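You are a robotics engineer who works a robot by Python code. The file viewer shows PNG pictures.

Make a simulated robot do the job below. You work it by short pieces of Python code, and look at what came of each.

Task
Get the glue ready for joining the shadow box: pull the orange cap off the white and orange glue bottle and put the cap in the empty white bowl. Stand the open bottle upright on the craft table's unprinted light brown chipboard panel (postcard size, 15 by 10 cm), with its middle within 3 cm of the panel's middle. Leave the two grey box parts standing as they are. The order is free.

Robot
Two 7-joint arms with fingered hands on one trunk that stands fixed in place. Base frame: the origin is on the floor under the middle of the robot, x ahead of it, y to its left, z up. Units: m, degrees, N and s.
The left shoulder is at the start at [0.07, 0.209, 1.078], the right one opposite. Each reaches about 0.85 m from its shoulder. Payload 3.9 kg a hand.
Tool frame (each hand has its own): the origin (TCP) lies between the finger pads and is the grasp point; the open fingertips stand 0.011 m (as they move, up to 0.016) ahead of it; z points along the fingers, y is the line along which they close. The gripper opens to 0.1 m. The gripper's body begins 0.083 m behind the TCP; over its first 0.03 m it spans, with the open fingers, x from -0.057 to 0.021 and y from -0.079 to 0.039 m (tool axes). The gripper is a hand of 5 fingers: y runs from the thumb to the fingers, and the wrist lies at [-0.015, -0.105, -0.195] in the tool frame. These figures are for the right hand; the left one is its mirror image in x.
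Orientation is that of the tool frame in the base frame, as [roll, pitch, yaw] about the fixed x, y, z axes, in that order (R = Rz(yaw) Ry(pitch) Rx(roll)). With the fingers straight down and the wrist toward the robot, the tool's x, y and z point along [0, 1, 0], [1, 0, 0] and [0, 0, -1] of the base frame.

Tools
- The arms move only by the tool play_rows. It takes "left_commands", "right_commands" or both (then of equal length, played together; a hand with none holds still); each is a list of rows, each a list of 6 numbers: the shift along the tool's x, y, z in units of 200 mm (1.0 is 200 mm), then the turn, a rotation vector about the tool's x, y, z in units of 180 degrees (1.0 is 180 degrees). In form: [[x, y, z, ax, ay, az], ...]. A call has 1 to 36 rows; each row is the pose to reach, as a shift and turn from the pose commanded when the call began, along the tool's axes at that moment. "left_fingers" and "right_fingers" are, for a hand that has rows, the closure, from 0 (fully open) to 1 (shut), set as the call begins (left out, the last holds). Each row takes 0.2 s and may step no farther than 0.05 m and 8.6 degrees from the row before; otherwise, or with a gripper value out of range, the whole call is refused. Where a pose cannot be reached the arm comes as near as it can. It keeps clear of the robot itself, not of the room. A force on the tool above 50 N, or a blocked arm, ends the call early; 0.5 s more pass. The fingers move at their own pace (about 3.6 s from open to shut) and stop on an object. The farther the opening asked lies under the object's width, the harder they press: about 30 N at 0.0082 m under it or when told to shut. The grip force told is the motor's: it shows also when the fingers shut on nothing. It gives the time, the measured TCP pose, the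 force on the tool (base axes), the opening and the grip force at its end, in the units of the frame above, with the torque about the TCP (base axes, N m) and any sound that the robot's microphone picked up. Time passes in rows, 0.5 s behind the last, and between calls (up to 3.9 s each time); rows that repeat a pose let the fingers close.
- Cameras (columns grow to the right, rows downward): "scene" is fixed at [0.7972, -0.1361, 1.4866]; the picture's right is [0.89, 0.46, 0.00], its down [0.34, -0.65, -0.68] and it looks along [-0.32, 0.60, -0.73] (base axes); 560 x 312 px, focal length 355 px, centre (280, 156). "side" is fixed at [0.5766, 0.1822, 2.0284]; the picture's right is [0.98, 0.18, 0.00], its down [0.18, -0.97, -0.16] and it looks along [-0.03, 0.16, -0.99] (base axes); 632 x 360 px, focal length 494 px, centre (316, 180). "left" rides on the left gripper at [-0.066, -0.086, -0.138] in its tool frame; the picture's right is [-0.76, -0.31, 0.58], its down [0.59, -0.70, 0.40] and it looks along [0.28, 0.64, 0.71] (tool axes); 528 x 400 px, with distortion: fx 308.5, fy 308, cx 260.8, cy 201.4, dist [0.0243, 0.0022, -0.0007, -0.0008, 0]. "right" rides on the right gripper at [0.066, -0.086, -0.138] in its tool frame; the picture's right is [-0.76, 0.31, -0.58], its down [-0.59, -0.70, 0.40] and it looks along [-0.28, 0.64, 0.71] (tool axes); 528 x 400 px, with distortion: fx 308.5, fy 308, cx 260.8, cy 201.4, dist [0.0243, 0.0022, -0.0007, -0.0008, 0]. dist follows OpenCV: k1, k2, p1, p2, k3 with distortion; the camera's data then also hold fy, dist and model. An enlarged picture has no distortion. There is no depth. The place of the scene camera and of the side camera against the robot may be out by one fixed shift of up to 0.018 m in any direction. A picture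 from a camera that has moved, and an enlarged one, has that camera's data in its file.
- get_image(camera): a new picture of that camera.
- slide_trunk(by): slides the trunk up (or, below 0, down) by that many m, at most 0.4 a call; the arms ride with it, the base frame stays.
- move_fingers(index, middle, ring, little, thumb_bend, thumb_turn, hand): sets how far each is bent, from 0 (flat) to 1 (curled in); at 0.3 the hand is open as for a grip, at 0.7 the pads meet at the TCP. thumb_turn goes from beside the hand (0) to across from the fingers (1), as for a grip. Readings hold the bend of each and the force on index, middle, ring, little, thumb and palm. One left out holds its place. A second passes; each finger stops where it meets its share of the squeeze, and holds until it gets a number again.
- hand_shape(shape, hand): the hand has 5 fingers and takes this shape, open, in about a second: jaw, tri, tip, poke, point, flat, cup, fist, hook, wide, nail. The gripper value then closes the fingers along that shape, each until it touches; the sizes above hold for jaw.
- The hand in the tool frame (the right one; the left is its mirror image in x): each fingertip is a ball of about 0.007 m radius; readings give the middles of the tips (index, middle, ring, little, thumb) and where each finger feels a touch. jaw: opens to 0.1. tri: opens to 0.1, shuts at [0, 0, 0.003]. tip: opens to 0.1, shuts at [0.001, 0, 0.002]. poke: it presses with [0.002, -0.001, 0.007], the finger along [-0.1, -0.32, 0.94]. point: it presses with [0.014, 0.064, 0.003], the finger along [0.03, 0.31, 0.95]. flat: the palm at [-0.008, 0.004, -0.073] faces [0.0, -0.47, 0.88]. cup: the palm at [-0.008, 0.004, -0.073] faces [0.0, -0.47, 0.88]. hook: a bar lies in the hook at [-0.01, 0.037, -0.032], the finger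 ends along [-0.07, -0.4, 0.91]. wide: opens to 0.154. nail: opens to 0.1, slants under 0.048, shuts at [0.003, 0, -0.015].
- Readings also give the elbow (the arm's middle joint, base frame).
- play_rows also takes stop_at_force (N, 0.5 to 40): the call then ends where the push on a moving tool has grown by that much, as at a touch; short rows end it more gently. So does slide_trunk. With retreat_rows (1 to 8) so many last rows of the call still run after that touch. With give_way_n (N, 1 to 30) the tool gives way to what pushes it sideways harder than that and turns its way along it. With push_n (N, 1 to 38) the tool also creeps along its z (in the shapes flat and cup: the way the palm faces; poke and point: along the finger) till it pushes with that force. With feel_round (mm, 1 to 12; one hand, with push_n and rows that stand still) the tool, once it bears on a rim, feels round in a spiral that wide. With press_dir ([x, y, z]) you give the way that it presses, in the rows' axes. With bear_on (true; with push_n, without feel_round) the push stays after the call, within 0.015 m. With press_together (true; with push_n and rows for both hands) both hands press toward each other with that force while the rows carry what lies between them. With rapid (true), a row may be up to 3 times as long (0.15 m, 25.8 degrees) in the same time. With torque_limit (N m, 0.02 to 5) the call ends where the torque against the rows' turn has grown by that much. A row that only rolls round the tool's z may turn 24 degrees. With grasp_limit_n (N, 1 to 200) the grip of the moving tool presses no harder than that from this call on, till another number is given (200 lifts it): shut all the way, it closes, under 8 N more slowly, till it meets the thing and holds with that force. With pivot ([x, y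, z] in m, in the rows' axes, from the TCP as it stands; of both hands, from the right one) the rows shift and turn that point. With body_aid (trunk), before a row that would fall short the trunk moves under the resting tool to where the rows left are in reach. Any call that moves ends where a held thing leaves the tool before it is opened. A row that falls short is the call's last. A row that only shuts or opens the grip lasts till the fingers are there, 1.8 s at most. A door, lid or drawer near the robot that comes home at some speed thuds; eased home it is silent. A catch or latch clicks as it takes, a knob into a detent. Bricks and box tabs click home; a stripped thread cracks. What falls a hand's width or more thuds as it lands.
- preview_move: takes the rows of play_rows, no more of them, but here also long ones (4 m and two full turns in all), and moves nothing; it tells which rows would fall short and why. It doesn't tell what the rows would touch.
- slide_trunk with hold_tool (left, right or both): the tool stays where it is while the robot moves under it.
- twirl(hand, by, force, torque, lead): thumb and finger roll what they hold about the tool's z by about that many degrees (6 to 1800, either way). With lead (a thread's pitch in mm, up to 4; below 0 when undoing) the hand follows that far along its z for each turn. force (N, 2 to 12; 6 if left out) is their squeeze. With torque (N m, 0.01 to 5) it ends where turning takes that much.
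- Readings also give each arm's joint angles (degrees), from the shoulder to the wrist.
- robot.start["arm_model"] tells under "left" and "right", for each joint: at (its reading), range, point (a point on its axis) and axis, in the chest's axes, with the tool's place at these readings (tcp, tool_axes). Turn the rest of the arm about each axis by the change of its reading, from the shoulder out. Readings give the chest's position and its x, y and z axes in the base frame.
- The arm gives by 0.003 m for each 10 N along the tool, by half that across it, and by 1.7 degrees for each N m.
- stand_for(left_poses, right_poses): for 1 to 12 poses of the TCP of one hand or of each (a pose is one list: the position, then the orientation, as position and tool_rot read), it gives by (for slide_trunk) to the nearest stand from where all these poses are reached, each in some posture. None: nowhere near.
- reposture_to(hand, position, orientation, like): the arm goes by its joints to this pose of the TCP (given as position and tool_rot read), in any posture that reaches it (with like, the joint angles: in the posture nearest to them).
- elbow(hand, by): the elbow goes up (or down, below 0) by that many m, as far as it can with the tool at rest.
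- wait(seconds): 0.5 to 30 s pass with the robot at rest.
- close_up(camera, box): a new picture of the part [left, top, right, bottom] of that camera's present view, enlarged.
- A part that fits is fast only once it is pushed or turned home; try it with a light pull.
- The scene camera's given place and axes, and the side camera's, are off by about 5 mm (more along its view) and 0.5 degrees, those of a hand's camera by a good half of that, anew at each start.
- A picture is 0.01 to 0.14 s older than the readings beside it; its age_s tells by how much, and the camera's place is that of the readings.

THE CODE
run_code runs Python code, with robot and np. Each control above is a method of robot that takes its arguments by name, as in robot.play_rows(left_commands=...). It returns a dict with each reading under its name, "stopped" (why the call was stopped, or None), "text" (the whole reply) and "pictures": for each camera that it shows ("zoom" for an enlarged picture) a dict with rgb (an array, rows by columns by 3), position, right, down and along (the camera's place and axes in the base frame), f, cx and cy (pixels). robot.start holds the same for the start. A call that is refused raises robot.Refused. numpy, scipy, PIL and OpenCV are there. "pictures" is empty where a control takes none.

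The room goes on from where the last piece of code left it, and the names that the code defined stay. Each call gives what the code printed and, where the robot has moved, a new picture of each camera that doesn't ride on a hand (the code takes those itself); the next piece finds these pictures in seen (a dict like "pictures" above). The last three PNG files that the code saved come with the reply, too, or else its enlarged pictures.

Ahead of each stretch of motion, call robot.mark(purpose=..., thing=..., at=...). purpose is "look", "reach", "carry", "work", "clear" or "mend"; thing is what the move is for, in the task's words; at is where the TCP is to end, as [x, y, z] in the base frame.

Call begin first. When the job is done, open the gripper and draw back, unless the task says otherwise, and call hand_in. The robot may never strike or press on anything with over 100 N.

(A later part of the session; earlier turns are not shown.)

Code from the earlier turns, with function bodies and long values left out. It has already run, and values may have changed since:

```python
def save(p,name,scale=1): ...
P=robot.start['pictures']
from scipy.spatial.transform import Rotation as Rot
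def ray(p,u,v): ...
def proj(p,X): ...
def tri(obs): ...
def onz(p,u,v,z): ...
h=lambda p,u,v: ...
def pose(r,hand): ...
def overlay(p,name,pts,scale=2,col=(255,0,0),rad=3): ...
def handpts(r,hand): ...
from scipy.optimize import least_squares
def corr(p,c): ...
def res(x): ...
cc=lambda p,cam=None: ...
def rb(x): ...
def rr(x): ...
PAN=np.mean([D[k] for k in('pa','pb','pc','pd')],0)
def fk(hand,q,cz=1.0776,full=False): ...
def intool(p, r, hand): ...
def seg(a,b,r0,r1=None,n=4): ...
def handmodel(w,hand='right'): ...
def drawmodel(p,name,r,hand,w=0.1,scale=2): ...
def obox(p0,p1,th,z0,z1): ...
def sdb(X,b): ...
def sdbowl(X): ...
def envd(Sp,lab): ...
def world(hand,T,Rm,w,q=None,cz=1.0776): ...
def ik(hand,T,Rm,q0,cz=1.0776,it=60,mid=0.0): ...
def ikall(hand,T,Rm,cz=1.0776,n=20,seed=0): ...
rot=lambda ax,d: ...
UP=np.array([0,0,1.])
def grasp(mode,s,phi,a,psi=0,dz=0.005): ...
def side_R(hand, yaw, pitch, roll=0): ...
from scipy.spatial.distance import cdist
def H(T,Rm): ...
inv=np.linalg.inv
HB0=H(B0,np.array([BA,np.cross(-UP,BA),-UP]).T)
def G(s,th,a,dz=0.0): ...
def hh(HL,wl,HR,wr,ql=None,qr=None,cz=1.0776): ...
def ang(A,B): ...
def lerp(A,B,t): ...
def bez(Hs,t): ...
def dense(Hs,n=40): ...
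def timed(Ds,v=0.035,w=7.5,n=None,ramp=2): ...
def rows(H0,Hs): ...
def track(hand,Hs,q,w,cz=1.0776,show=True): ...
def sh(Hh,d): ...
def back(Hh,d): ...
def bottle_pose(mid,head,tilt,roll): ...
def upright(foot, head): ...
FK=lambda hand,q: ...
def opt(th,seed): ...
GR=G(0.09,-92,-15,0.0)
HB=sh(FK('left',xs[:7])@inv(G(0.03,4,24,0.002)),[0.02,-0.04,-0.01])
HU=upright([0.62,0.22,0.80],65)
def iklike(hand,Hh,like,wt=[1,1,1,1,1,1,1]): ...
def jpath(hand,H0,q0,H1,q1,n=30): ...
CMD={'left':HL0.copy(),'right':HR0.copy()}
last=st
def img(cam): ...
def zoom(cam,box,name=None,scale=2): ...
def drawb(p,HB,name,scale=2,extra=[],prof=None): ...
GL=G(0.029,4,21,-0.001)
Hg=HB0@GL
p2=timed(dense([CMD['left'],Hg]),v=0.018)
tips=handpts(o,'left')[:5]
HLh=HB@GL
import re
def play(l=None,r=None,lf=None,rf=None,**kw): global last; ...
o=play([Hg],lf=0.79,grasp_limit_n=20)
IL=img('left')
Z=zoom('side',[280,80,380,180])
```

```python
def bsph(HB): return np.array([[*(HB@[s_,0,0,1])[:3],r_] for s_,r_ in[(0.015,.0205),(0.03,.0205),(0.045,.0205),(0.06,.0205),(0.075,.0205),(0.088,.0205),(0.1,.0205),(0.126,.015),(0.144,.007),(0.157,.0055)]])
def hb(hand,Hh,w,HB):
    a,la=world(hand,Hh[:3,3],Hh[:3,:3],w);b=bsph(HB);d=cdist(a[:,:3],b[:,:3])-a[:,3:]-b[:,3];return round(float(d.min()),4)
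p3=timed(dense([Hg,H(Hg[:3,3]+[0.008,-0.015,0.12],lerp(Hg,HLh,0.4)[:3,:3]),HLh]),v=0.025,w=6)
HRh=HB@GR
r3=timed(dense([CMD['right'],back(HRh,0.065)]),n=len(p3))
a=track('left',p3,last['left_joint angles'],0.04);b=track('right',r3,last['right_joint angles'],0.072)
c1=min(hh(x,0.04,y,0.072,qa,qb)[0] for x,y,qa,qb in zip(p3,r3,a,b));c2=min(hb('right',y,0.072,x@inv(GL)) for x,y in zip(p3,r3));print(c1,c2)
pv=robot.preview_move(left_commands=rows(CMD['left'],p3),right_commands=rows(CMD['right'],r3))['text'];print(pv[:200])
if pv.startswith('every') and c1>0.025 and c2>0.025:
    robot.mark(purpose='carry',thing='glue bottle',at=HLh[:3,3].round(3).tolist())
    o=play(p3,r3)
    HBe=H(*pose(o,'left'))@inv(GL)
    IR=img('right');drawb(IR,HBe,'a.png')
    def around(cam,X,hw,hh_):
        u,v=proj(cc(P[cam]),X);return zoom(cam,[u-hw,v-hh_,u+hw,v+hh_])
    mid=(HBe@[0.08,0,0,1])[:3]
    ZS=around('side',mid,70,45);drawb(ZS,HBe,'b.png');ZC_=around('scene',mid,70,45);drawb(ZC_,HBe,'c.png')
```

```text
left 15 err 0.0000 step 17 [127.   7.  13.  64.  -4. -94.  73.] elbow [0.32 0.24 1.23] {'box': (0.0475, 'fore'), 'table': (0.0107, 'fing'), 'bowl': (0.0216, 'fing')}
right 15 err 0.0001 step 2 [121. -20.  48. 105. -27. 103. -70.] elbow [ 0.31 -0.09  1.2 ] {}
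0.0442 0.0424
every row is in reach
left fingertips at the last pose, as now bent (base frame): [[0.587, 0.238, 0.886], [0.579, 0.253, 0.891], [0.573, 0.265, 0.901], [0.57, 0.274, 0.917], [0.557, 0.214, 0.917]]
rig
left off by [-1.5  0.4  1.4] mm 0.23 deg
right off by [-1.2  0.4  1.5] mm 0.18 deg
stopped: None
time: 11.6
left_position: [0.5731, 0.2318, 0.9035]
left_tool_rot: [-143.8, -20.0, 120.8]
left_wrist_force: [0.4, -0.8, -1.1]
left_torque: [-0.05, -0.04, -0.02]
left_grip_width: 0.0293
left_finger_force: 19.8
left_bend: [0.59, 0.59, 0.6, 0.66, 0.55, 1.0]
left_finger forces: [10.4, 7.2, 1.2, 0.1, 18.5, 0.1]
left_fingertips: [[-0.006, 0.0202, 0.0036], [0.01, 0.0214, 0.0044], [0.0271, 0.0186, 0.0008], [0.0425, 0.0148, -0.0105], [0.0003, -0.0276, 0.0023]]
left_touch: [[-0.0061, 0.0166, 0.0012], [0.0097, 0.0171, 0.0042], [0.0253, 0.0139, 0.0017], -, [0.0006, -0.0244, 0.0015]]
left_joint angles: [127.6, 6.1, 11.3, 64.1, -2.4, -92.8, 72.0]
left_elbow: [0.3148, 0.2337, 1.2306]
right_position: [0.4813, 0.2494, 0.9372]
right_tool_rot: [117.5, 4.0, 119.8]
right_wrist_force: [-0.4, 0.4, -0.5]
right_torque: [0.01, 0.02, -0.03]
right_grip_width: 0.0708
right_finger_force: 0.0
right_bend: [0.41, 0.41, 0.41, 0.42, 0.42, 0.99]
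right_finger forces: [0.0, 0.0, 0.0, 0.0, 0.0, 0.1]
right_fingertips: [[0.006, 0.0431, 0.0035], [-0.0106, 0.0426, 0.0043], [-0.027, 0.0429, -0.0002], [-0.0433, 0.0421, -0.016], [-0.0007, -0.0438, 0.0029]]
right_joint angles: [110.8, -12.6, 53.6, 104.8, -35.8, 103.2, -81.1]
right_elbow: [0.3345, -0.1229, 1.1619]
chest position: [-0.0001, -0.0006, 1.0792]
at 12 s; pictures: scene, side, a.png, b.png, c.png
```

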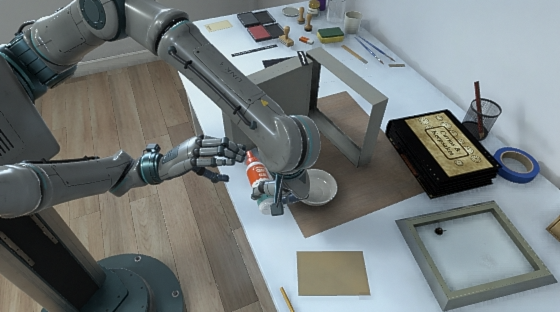

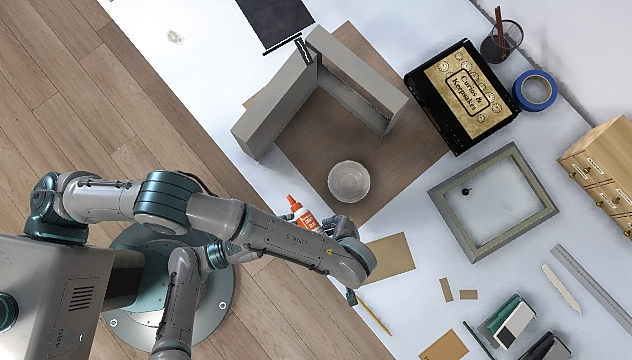

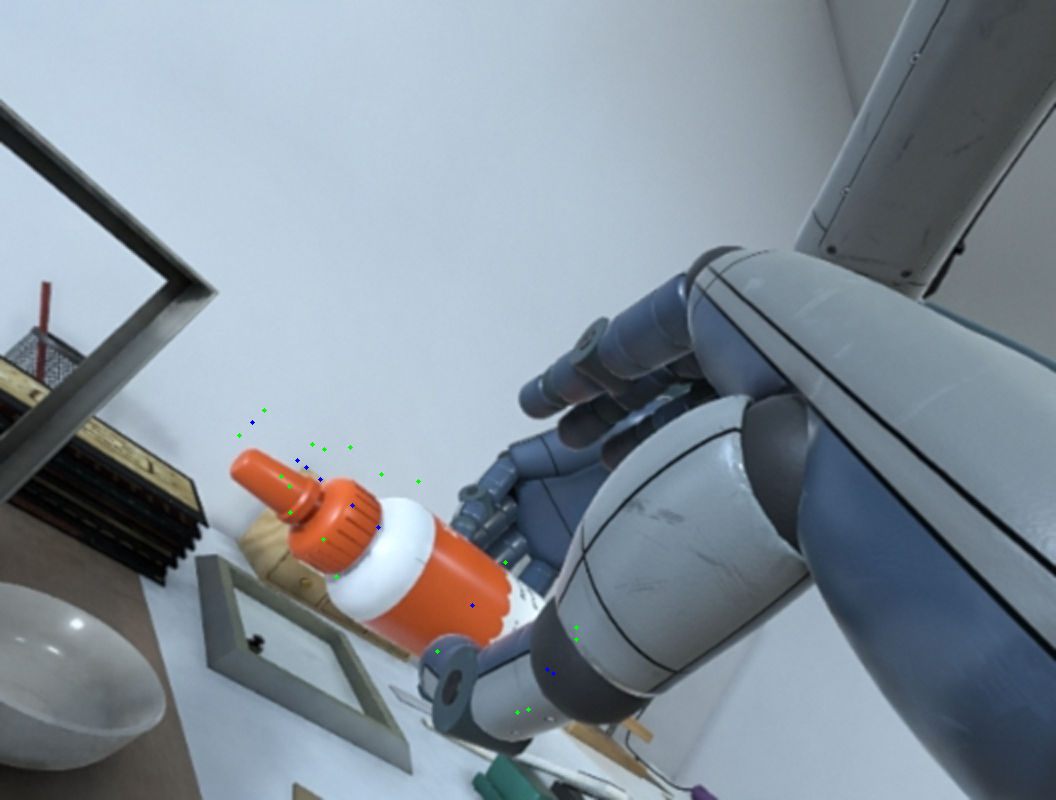

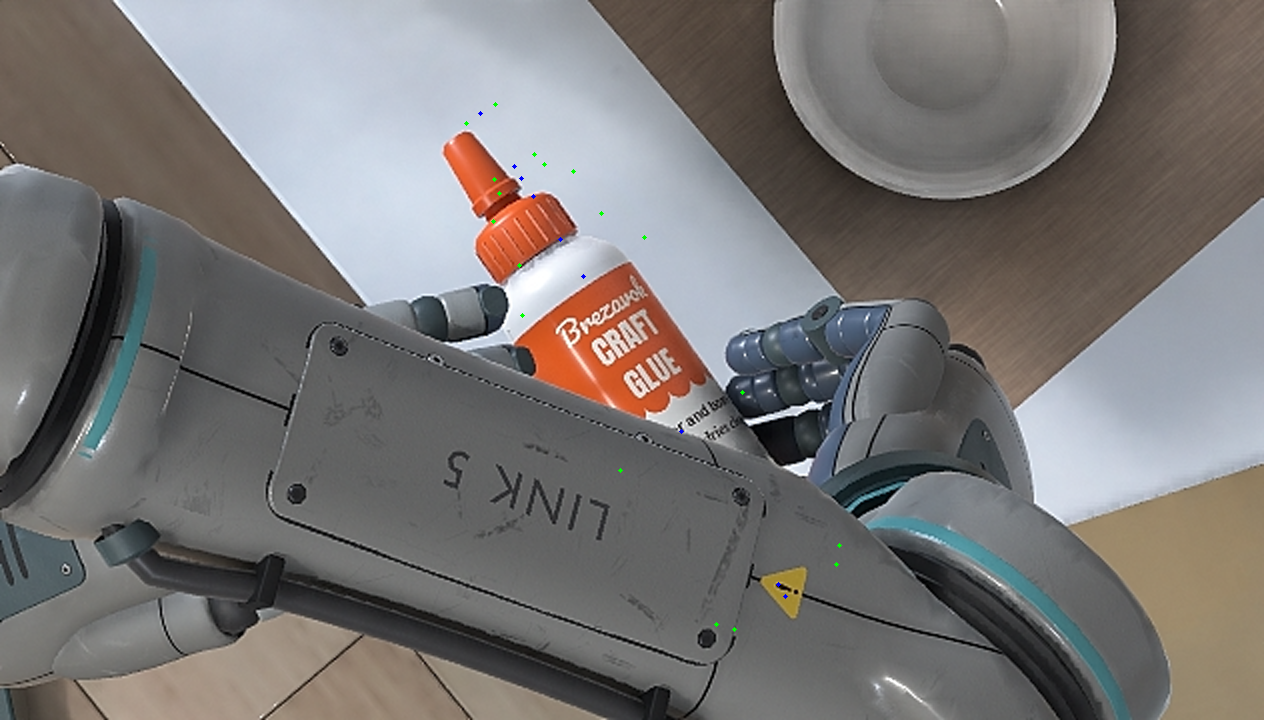

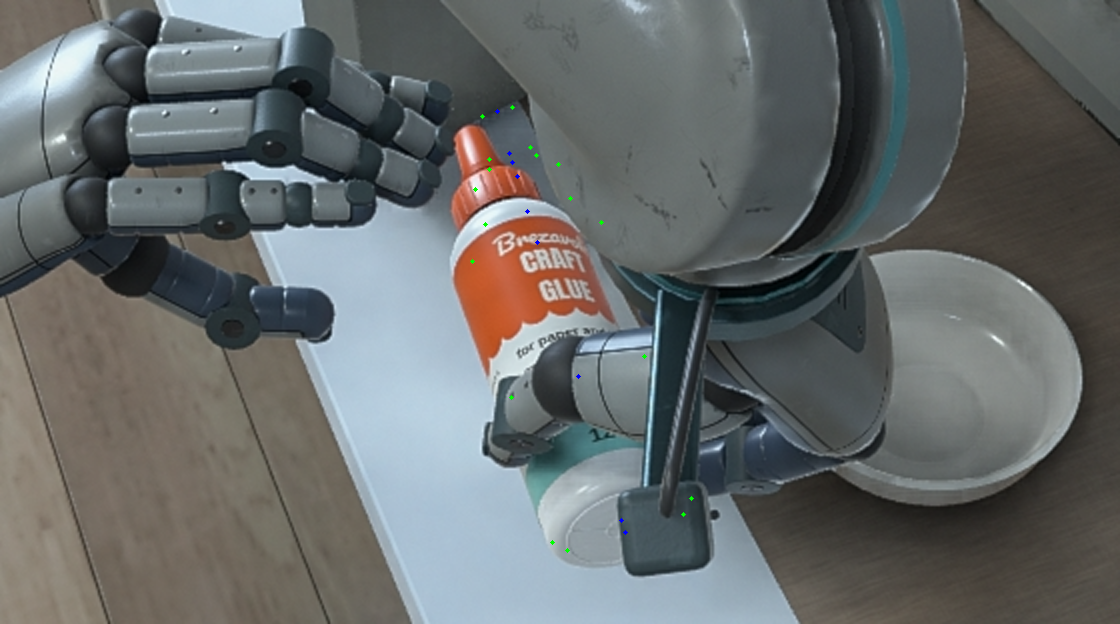

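```python
def fitb(HB,axpts,sils,prior=1.0):
    def mk(x): return HB@H(x[:3],Rot.from_rotvec([0,x[3],x[4]]).as_matrix())
    def f(x):
        M=mk(x);r=[]
        for (p,u,v),s_ in axpts:
            o,d=ray(cc(p),u,v);r+=list(np.cross((M@[s_,0,0,1])[:3]-o,d))
        for (p,u,v),r_ in sils:
            o,d=ray(cc(p),u,v);n=np.cross(M[:3,0],d);n/=np.linalg.norm(n);r.append(abs((M[:3,3]-o)@n)-r_)
        return np.r_[r,x*0.002*prior]
    s=least_squares(f,np.zeros(5));print('fit',(s.x[:3]*1000).round(1),np.degrees(s.x[3:]).round(1),'res',(s.fun[:-5]*1000).round(1));return mk(s.x)
HBm=fitb(HBe,[(h(IR,241,462),0.161),(h(ZS,458,141),0.162),(h(ZC_,468,133),0.161),(h(ZC_,604,527),0.0)],[(x,0.0206) for x in[h(IR,432,514),h(IR,366,624),h(IR,510,572),h(ZS,633,262),h(ZS,750,435),h(ZC_,452,270),h(ZC_,526,480)]])
print(inv(H(*pose(last,'left')))@HBm)
for hd in CMD: CMD[hd]=lerp(CMD[hd],H(*pose(last,hd)),0.5)
for sR,th,aR in[(0.088,-92,-15),(0.088,-92,-12),(0.09,-88,-12),(0.09,-95,-12)]:
    GR=G(sR,th,aR,-0.002);HRh=HBm@GR
    r4=timed(dense([CMD['right'],back(HRh,0.04),HRh]),v=0.015)
    print([hh(CMD['left'],0.034,y,0.072)[0] for y in r4],hh(CMD['left'],0.034,HRh,0.03),hh(CMD['left'],0.06,HRh,0.03),[hb('right',y,0.072,HBm) for y in r4])
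    print(robot.preview_move(right_commands=rows(CMD['right'],r4+timed(dense([HRh,HU@GR]))+timed(dense([HU@GR,upright(PAN,62)@GR]))))['text'][:200])
```

```text
fit [-0.2 -4.1 -0.5] [-4.8  0.4] res [-0.4  0.4 -2.1 -1.4 -0.8  0.   1.6  2.   0.7 -0.2  2.5  1.6 -0.8  0.7 -0.6  0.8  0.3 -1.2 -2. ]
[[ 0.9009  0.019  -0.4336 -0.0272]
 [ 0.0122  0.9975  0.0692 -0.0041]
 [ 0.4339 -0.0677  0.8984 -0.0116]
 [ 0.      0.      0.      1.    ]]
[0.0493, 0.0441, 0.0374, 0.0286, 0.0219, 0.0193, 0.0165] (0.0106, 'thumb', 'fing') (0.0115, 'thumb', 'fing') [0.0321, 0.0273, 0.0214, 0.0172, 0.015, 0.0145, 0.014]
every row is in reach
right fingertips at the last pose, as now bent (base frame): [[0.776, 0.21, 0.838], [0.774, 0.207, 0.821], [0.77, 0.2, 0.807], [0.761, 0.183, 0.795], [0.7, 0.252, 0.832]]
[0.049, 0.0434, 0.0355, 0.0265, 0.0203, 0.0181, 0.0161] (0.0091, 'thumb', 'fing') (0.0099, 'thumb', 'fing') [0.0321, 0.0275, 0.0216, 0.0172, 0.015, 0.0146, 0.0141]
every row is in reach
right fingertips at the last pose, as now bent (base frame): [[0.776, 0.21, 0.838], [0.775, 0.207, 0.821], [0.771, 0.201, 0.807], [0.762, 0.185, 0.794], [0.7, 0.252, 0.832]]
[0.0491, 0.0439, 0.0361, 0.028, 0.0227, 0.0185, 0.0147] (0.0115, 'thumb', 'fing') (0.0123, 'thumb', 'fing') [0.0322, 0.0277, 0.0218, 0.0176, 0.0151, 0.0145, 0.0139]
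every row is in reach
right fingertips at the last pose, as now bent (base frame): [[0.777, 0.212, 0.84], [0.776, 0.21, 0.823], [0.773, 0.204, 0.808], [0.765, 0.187, 0.796], [0.698, 0.249, 0.834]]
[0.0493, 0.0441, 0.0365, 0.0276, 0.0212, 0.019, 0.0175] (0.0109, 'thumb', 'fing') (0.0116, 'thumb', 'fing') [0.032, 0.0272, 0.0211, 0.0171, 0.015, 0.0145, 0.0139]
every row is in reach
right fingertips at the last pose, as now bent (base frame): [[0.775, 0.207, 0.84], [0.774, 0.205, 0.823], [0.77, 0.199, 0.808], [0.76, 0.183, 0.796], [0.701, 0.254, 0.834]]
at 12 s; pictures: scene, side
```

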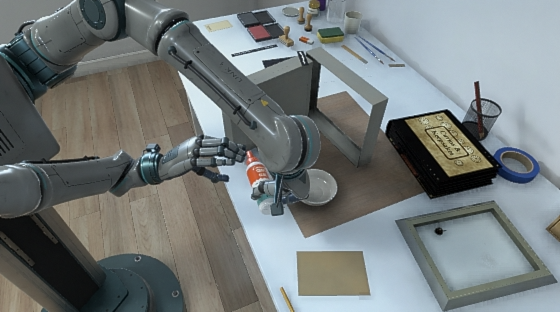

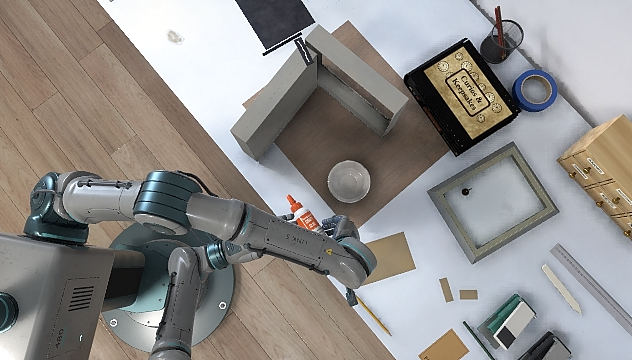

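```python
GR=G(0.089,-91,-13,-0.0015)@H([0,0.003,0],np.eye(3));HRh=HBm@GR
r4=timed(dense([CMD['right'],back(HRh,0.04),HRh]),v=0.015)
robot.mark(purpose='reach',thing='glue bottle',at=HRh[:3,3].round(3).tolist())
o=play(r=r4)
if not o['stopped'] and np.linalg.norm(o['right_wrist_force'])<4:
    o=play(r=[HRh],rf=0.79,grasp_limit_n=20)
IR=img('right');drawb(IR,HBm,'a.png',extra=handpts(o,'right')[:5])
ZC_=around('scene',mid,70,45);drawb(ZC_,HBm,'c.png')
IL=img('left');drawb(IL,HBm,'b.png')
```

```text
right off by [-0.6  1.1 -0.1] mm 0.42 deg
stopped: None
time: 13.5
left_position: [0.5731, 0.2313, 0.9031]
left_tool_rot: [-143.8, -19.9, 120.8]
left_wrist_force: [-0.3, -0.4, -1.8]
left_torque: [0.0, -0.07, 0.01]
left_grip_width: 0.0292
left_finger_force: 19.5
left_bend: [0.59, 0.59, 0.6, 0.66, 0.55, 1.0]
left_finger forces: [10.5, 7.3, 1.2, 0.0, 18.6, 0.0]
left_fingertips: [[-0.006, 0.0202, 0.0036], [0.01, 0.0214, 0.0044], [0.0271, 0.0186, 0.0008], [0.0425, 0.0148, -0.0105], [0.0003, -0.0276, 0.0023]]
left_touch: [[-0.0058, 0.0177, 0.0014], [0.0098, 0.0173, 0.0035], [0.0265, 0.0146, 0.0017], -, [0.0001, -0.0238, 0.0015]]
left_joint angles: [127.6, 6.1, 11.3, 64.1, -2.5, -92.8, 71.9]
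left_elbow: [0.3182, 0.2355, 1.2293]
right_position: [0.5299, 0.2739, 0.9047]
right_tool_rot: [117.5, 7.6, 123.8]
right_wrist_force: [0.4, -0.2, -0.2]
right_torque: [0.01, 0.04, 0.04]
right_grip_width: 0.0708
right_finger_force: 0.0
right_bend: [0.41, 0.41, 0.41, 0.42, 0.42, 0.99]
right_finger forces: [0.0, 0.1, 0.1, 0.1, 0.1, 0.0]
right_fingertips: [[0.006, 0.0431, 0.0035], [-0.0106, 0.0426, 0.0043], [-0.027, 0.0429, -0.0002], [-0.0433, 0.0421, -0.016], [-0.0007, -0.0438, 0.0029]]
right_joint angles: [101.5, -11.9, 51.8, 91.2, -39.8, 87.3, -76.6]
right_elbow: [0.3445, -0.1244, 1.1148]
chest position: [-0.0001, -0.0005, 1.0789]
right off by [-0.6  1.   0.3] mm 0.54 deg
stopped: None
time: 15.0
left_position: [0.5727, 0.2313, 0.903]
left_tool_rot: [-143.7, -19.9, 120.7]
left_wrist_force: [-0.5, -0.2, -2.3]
left_mean force: [-0.16, -0.34, -1.57]
left_torque: [-0.04, 0.07, 0.05]
left_grip_width: 0.0283
left_finger_force: 19.6
left_bend: [0.59, 0.59, 0.61, 0.66, 0.55, 1.0]
left_finger forces: [9.6, 8.7, 1.0, 0.0, 18.6, 0.0]
left_fingertips: [[-0.0063, 0.0206, 0.0036], [0.011, 0.0209, 0.0038], [0.0271, 0.0186, 0.0008], [0.0425, 0.0148, -0.0105], [-0.001, -0.0286, 0.0028]]
left_touch: [[-0.0074, 0.0156, 0.0009], [0.0108, 0.0162, 0.0033], [0.0262, 0.0134, 0.0021], -, [-0.0009, -0.0244, 0.0029]]
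left_joint angles: [127.5, 6.1, 11.3, 64.1, -2.4, -92.9, 72.0]
left_elbow: [0.3182, 0.2355, 1.2293]
right_position: [0.5299, 0.2738, 0.9051]
right_tool_rot: [117.5, 7.8, 124.0]
right_wrist_force: [0.1, 0.1, 1.1]
right_mean force: [0.1, 0.01, 0.36]
right_torque: [-0.05, -0.08, 0.03]
right_grip_width: 0.0322
right_finger_force: 19.8
right_bend: [0.62, 0.6, 0.6, 0.65, 0.55, 1.0]
right_finger forces: [10.1, 6.8, 3.1, 0.0, 18.6, 0.0]
right_fingertips: [[0.0072, 0.0189, 0.0034], [-0.011, 0.0196, 0.0044], [-0.0272, 0.0205, -0.0005], [-0.0426, 0.0158, -0.0113], [-0.0001, -0.0303, 0.0025]]
right_touch: [[0.0069, 0.0148, 0.0005], [-0.0111, 0.0149, 0.0039], [-0.027, 0.0147, 0.0002], -, [-0.0004, -0.0252, 0.0008]]
right_joint angles: [101.6, -11.9, 51.8, 91.2, -39.9, 87.4, -76.6]
right_elbow: [0.3443, -0.1289, 1.1143]
chest position: [-0.0001, -0.0005, 1.0789]
at 15 s; pictures: scene, side, a.png, c.png, b.png
```

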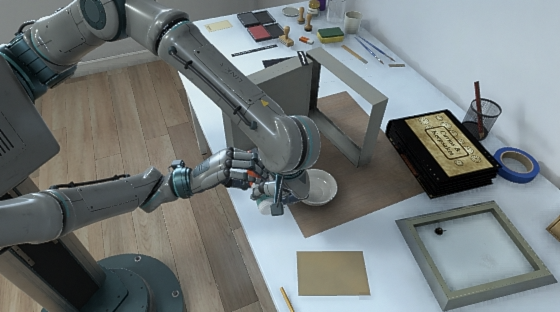

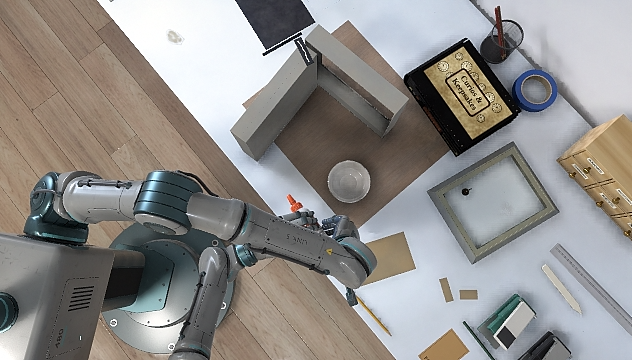

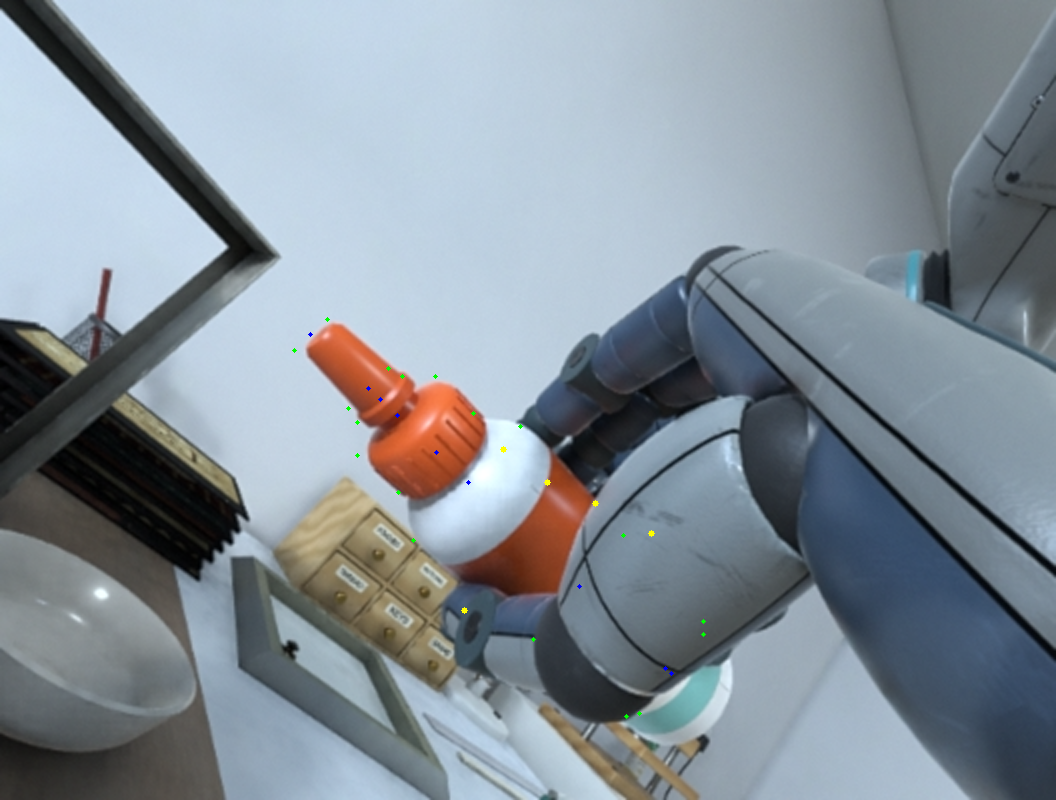

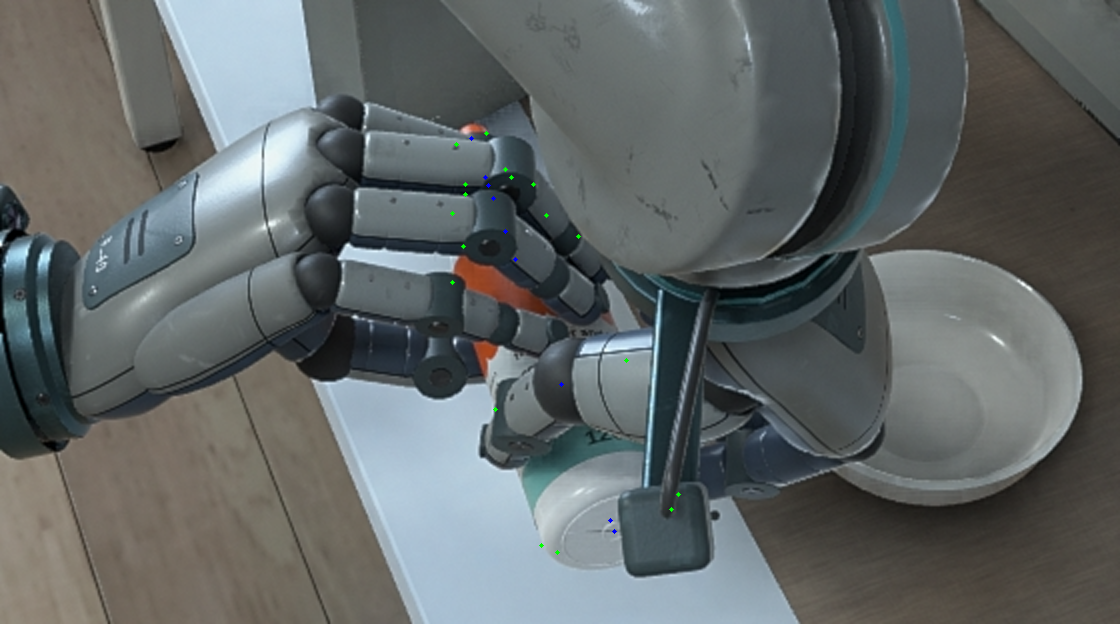

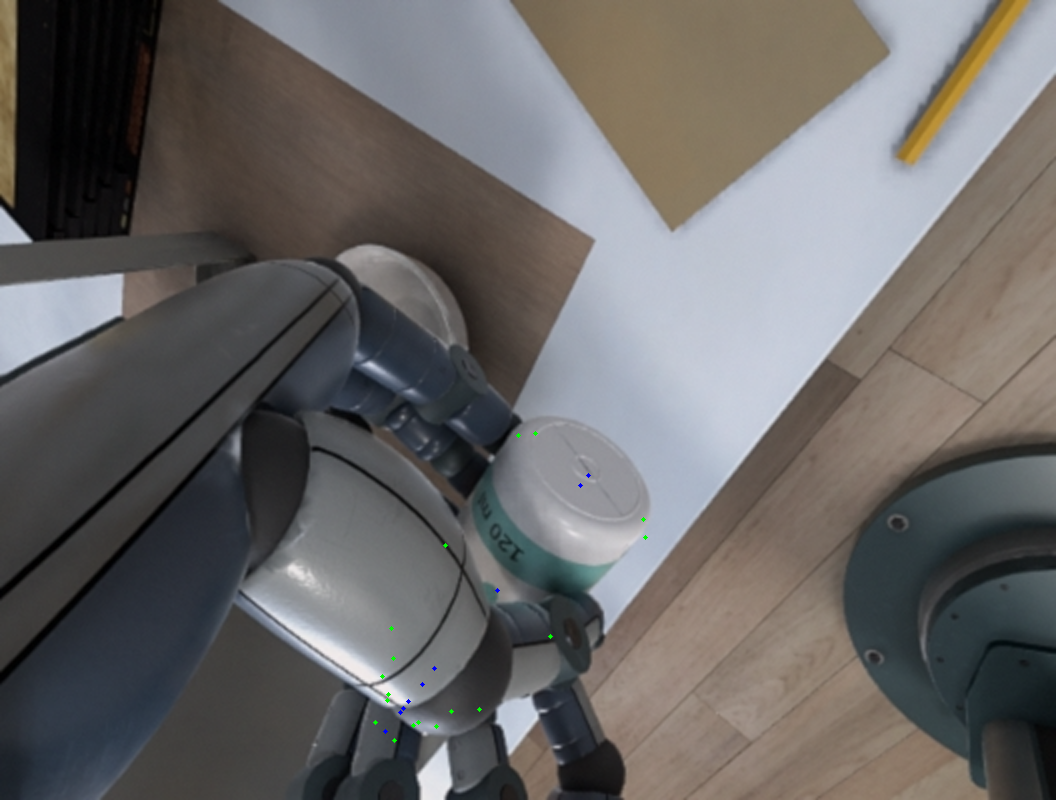

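```python
ZS=around('side',mid,70,45)
HBm2=fitb(HBm,[(h(IR,322,338),0.1615),(h(IL,586,468),0.0),(h(ZC_,612,531),0.0),(h(ZC_,474,132),0.161)],[(x,0.0206) for x in[h(IR,548,447),h(IR,451,565),h(IR,727,668),h(IL,494,461),h(IL,613,566)]])
GRm=inv(HBm2)@H(*pose(last,'right'));print(inv(GRm))
HU=upright([0.63,0.24,0.785],62)
def topdown(T,psi):
    y=rot(UP,psi)@[1,0,0];return H(T,np.array([np.cross(y,-UP),y,-UP]).T)
HLc=topdown(HU[:3,3]+[0,0,0.195],0)
dl=dense([CMD['left'],back(CMD['left'],0.08),sh(lerp(back(CMD['left'],0.12),HLc,0.5),[0,0,0.01]),HLc])
dr=dense([CMD['right'],HU@GRm])
l5=timed(dl,n=16);r5=timed(dr,w=7)
print(len(r5))
l5=[CMD['left']]*3+l5;r5=[CMD['right']]*8+r5;l5+= [l5[-1]]*(len(r5)-len(l5))
a=track('left',l5,last['left_joint angles'],0.055);b=track('right',r5,last['right_joint angles'],0.034)
for x,y,qa,qb in zip(l5,r5,a,b): print(hh(x,0.055,y,0.034,qa,qb),hb('left',x,0.055,y@inv(GRm)))
print(robot.preview_move(left_commands=rows(CMD['left'],l5+[sh(HLc,[0,0,-0.04])]),right_commands=rows(CMD['right'],r5+r5[-1:]))['text'][:300])
```

```text
fit [0.3 2.5 2. ] [ 1.7 -1.2] res [-0.7  1.5 -2.1  0.8  0.1 -0.2  0.4  1.8  0.9  0.4  0.  -0.2  1.  -1.  -1.9  0.6  0.2]
[[ 0.9704  0.2397  0.0298 -0.0871]
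 [ 0.0362 -0.0221 -0.9991 -0.006 ]
 [-0.2388  0.9706 -0.0301  0.0205]
 [ 0.      0.      0.      1.    ]]
15
left 23 err 0.0000 step 6 [153.  24.  12.  95. -40. -34.  37.] elbow [0.22 0.32 1.3 ] {}
right 23 err 0.0001 step 5 [ 76.   1.  77.  76. -28.  63. -15.] elbow [ 0.35 -0.19  1.  ] {}
(0.0125, 'thumb', 'fing') 0.004
(0.0125, 'thumb', 'fing') 0.004
(0.0125, 'thumb', 'fing') 0.004
(0.0137, 'thumb', 'fing') 0.0036
(0.014, 'thumb', 'fing') 0.0069
(0.0181, 'thumb', 'fing') 0.0173
(0.0286, 'thumb', 'fing') 0.0305
(0.0369, 'thumb', 'fing') 0.0401
(0.0409, 'thumb', 'fing') 0.0502
(0.0427, 'thumb', 'fing') 0.0609
(0.0394, 'thumb', 'fing') 0.0703
(0.0342, 'thumb', 'fing') 0.075
(0.0302, 'thumb', 'fing') 0.0746
(0.0303, 'thumb', 'fing') 0.0705
(0.0328, 'thumb', 'fing') 0.0656
(0.0309, 'thumb', 'fing') 0.0568
(0.0328, 'thumb', 'fing') 0.047
(0.039, 'thumb', 'fing') 0.035
(0.0483, 'thumb', 'fing') 0.0243
(0.0591, 'thumb', 'fing') 0.0203
(0.0674, 'fing', 'fing') 0.0234
(0.0673, 'thumb', 'thumb') 0.029
(0.0674, 'thumb', 'thumb') 0.0325
every row is in reach
left fingertips at the last pose, as now bent (base frame): [[0.65, 0.233, 0.936], [0.651, 0.251, 0.936], [0.649, 0.267, 0.94], [0.645, 0.282, 0.951], [0.601, 0.238, 0.937]]
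right fingertips at the last pose, as now bent (base frame): [[0.652, 0.235, 0.883], [0.652, 0.231, 0.86
at 15 s; pictures: scene, side, 071_zoom.png
```

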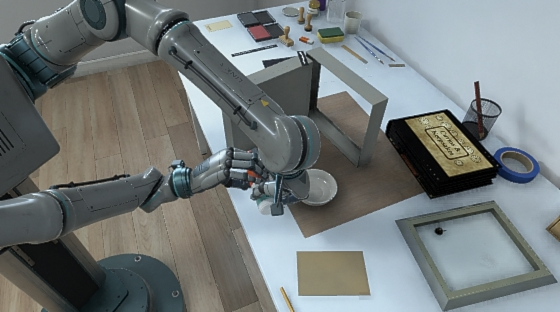

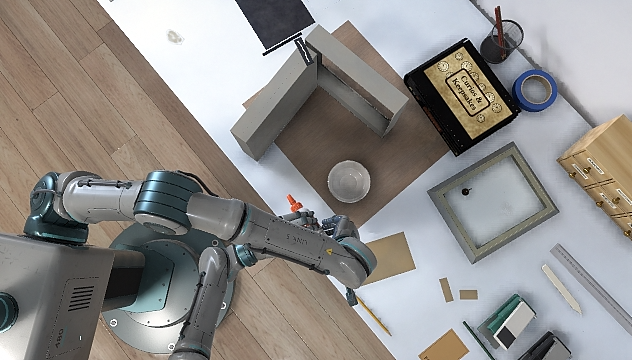

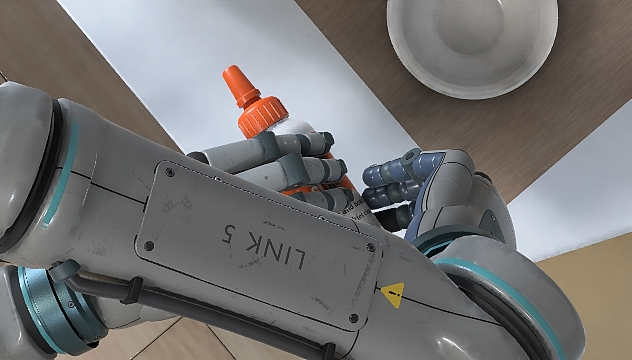

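```python
robot.mark(purpose='clear',thing='glue bottle',at=CMD['left'][:3,3].round(3).tolist())
o=play([CMD['left']],lf=0.45)
if o['right_finger_force']>15 and o['right_grip_width']>0.027:
    robot.mark(purpose='reach',thing='orange cap',at=(HU[:3,3]+[0,0,0.153]).round(3).tolist())
    o=play(l5[3:],r5[3:])
HBe=H(*pose(o,'right'))@inv(GRm);mid=(HBe@[0.1,0,0,1])[:3]
IR=img('right');drawb(IR,HBe,'a.png',extra=handpts(o,'left')[:5])
IL=img('left');drawb(IL,HBe,'b.png',extra=handpts(o,'right')[:5]+handpts(o,'left')[:5])
ZC_=around('scene',mid,70,45);drawb(ZC_,HBe,'c.png',extra=handpts(o,'right')[:5]+handpts(o,'left')[:5])
```

```text
left off by [-0.8 -0.2  0.8] mm 0.11 deg
stopped: None
time: 16.3
left_position: [0.5731, 0.2314, 0.9036]
left_tool_rot: [-143.8, -20.0, 120.8]
left_wrist_force: [-1.1, 0.9, 0.6]
left_mean force: [-0.15, -0.35, -1.02]
left_torque: [-0.02, 0.0, 0.05]
left_grip_width: 0.0561
left_finger_force: 0.2
left_bend: [0.48, 0.48, 0.48, 0.48, 0.47, 1.0]
left_finger forces: [0.1, 0.0, 0.0, 0.0, 0.0, 0.0]
left_fingertips: [[-0.0058, 0.0349, 0.0043], [0.0107, 0.0349, 0.004], [0.027, 0.0345, -0.0007], [0.0431, 0.0366, -0.0127], [-0.0002, -0.0356, 0.002]]
left_joint angles: [127.6, 6.0, 11.3, 64.0, -2.4, -93.0, 72.0]
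left_elbow: [0.3182, 0.2355, 1.2293]
right_position: [0.5296, 0.2739, 0.9046]
right_tool_rot: [117.6, 7.5, 123.8]
right_wrist_force: [0.4, -0.3, -0.4]
right_mean force: [0.13, -0.09, 0.27]
right_torque: [0.02, 0.0, 0.0]
right_grip_width: 0.0283
right_finger_force: 19.7
right_bend: [0.61, 0.6, 0.61, 0.66, 0.55, 1.0]
right_finger forces: [10.5, 5.6, 2.1, 0.0, 19.0, 0.1]
right_fingertips: [[0.0051, 0.0188, 0.0044], [-0.011, 0.0194, 0.0039], [-0.0271, 0.0193, -0.0001], [-0.0432, 0.0155, -0.0108], [0.0017, -0.0303, 0.0032]]
right_touch: [[0.0062, 0.015, -0.0001], [-0.0106, 0.0146, 0.0043], [-0.0269, 0.0126, 0.0012], -, [0.0008, -0.0265, 0.0015]]
right_joint angles: [101.5, -11.9, 51.8, 91.2, -39.8, 87.4, -76.6]
right_elbow: [0.3443, -0.1289, 1.1143]
chest position: [-0.0002, -0.0005, 1.0789]
left off by [ 0.9 -1.  -1.5] mm 0.42 deg
right off by [1.2 1.4 0.7] mm 0.32 deg
stopped: None
time: 20.7
left_position: [0.6309, 0.239, 0.9785]
left_tool_rot: [-179.9, 0.1, 90.4]
left_wrist_force: [-0.3, -0.5, 0.4]
left_torque: [0.02, 0.03, -0.01]
left_grip_width: 0.0553
left_finger_force: 0.0
left_bend: [0.48, 0.48, 0.48, 0.48, 0.48, 1.0]
left_finger forces: [0.0, 0.1, 0.0, 0.1, 0.0, 0.0]
left_fingertips: [[-0.0062, 0.0338, 0.0048], [0.0107, 0.0349, 0.004], [0.027, 0.0345, -0.0007], [0.0431, 0.0366, -0.0127], [0.0, -0.0353, 0.0029]]
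left_joint angles: [152.3, 24.5, 13.0, 94.9, -41.5, -34.3, 38.5]
left_elbow: [0.2151, 0.3218, 1.2951]
right_position: [0.6341, 0.2409, 0.8753]
right_tool_rot: [171.5, -76.1, 69.3]
right_wrist_force: [0.3, 0.1, -0.3]
right_torque: [0.02, -0.01, 0.01]
right_grip_width: 0.0279
right_finger_force: 19.9
right_bend: [0.61, 0.6, 0.6, 0.66, 0.55, 1.0]
right_finger forces: [10.6, 6.3, 2.8, 0.0, 19.2, 0.0]
right_fingertips: [[0.0046, 0.0187, 0.0041], [-0.0119, 0.0188, 0.0043], [-0.0288, 0.019, 0.0007], [-0.0432, 0.0155, -0.0108], [-0.0022, -0.0299, 0.003]]
right_touch: [[0.0047, 0.0143, 0.0005], [-0.0122, 0.0145, 0.004], [-0.0284, 0.0157, 0.0019], -, [-0.0019, -0.0265, 0.0011]]
right_joint angles: [75.8, 1.0, 77.3, 75.2, -27.4, 62.4, -14.2]
right_elbow: [0.3486, -0.1836, 1.0014]
chest position: [0.0011, 0.0009, 1.0774]
at 21 s; pictures: scene, side, a.png, b.png, c.png
```

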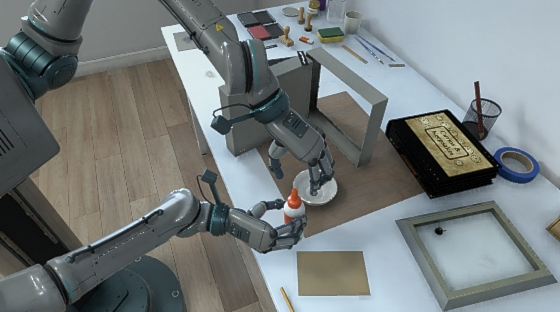

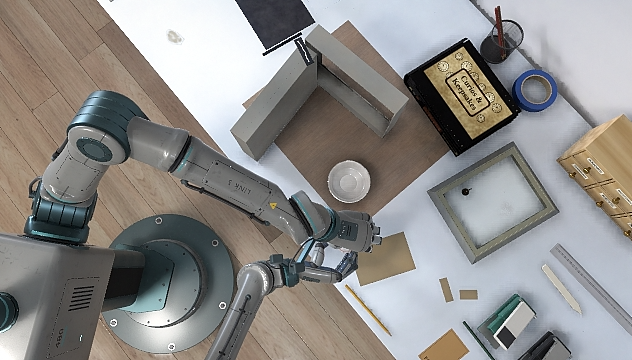

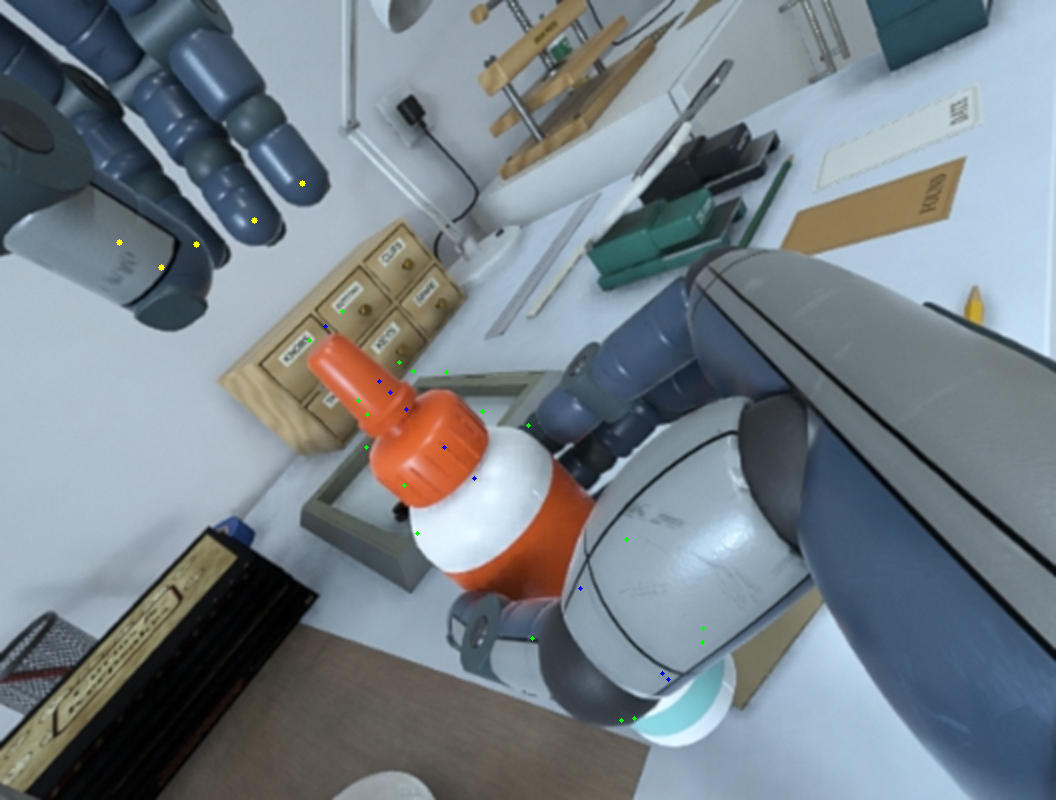

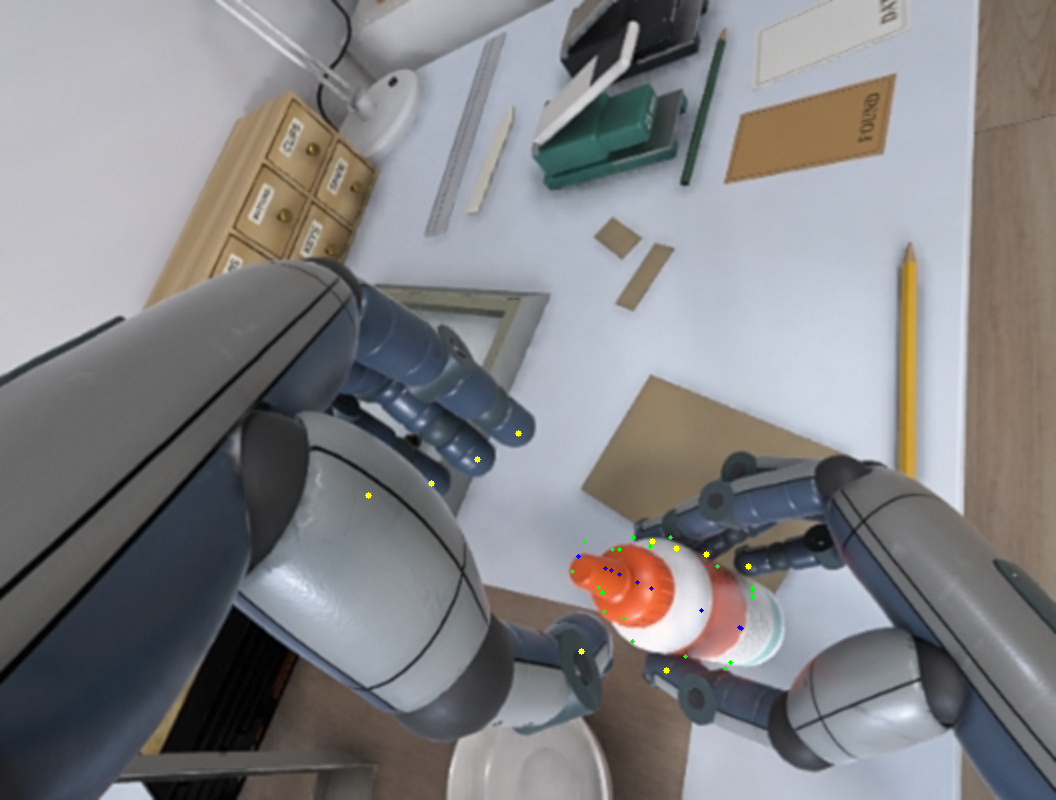

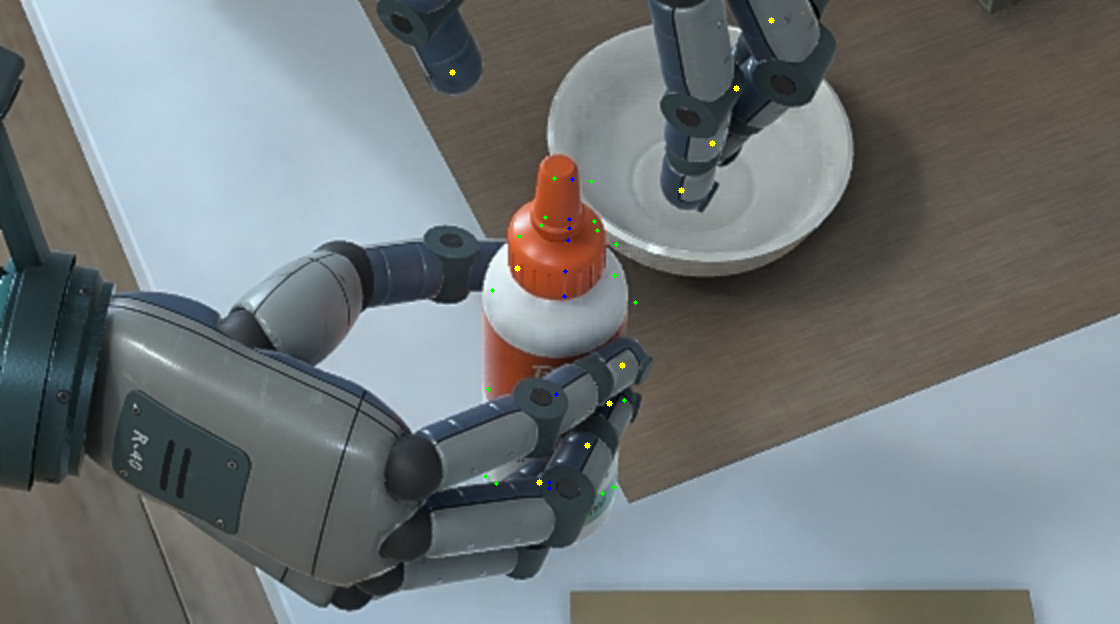

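```python
A1=zoom('right',[130,140,310,310],'a.png');A2=zoom('left',[265,240,410,350],'b.png');A3=around('scene',(HBe@[0.09,0,0,1])[:3],40,33);save(A3,'c.png',2)
```

```text
at 21 s; pictures: a.png, b.png, c.png
```

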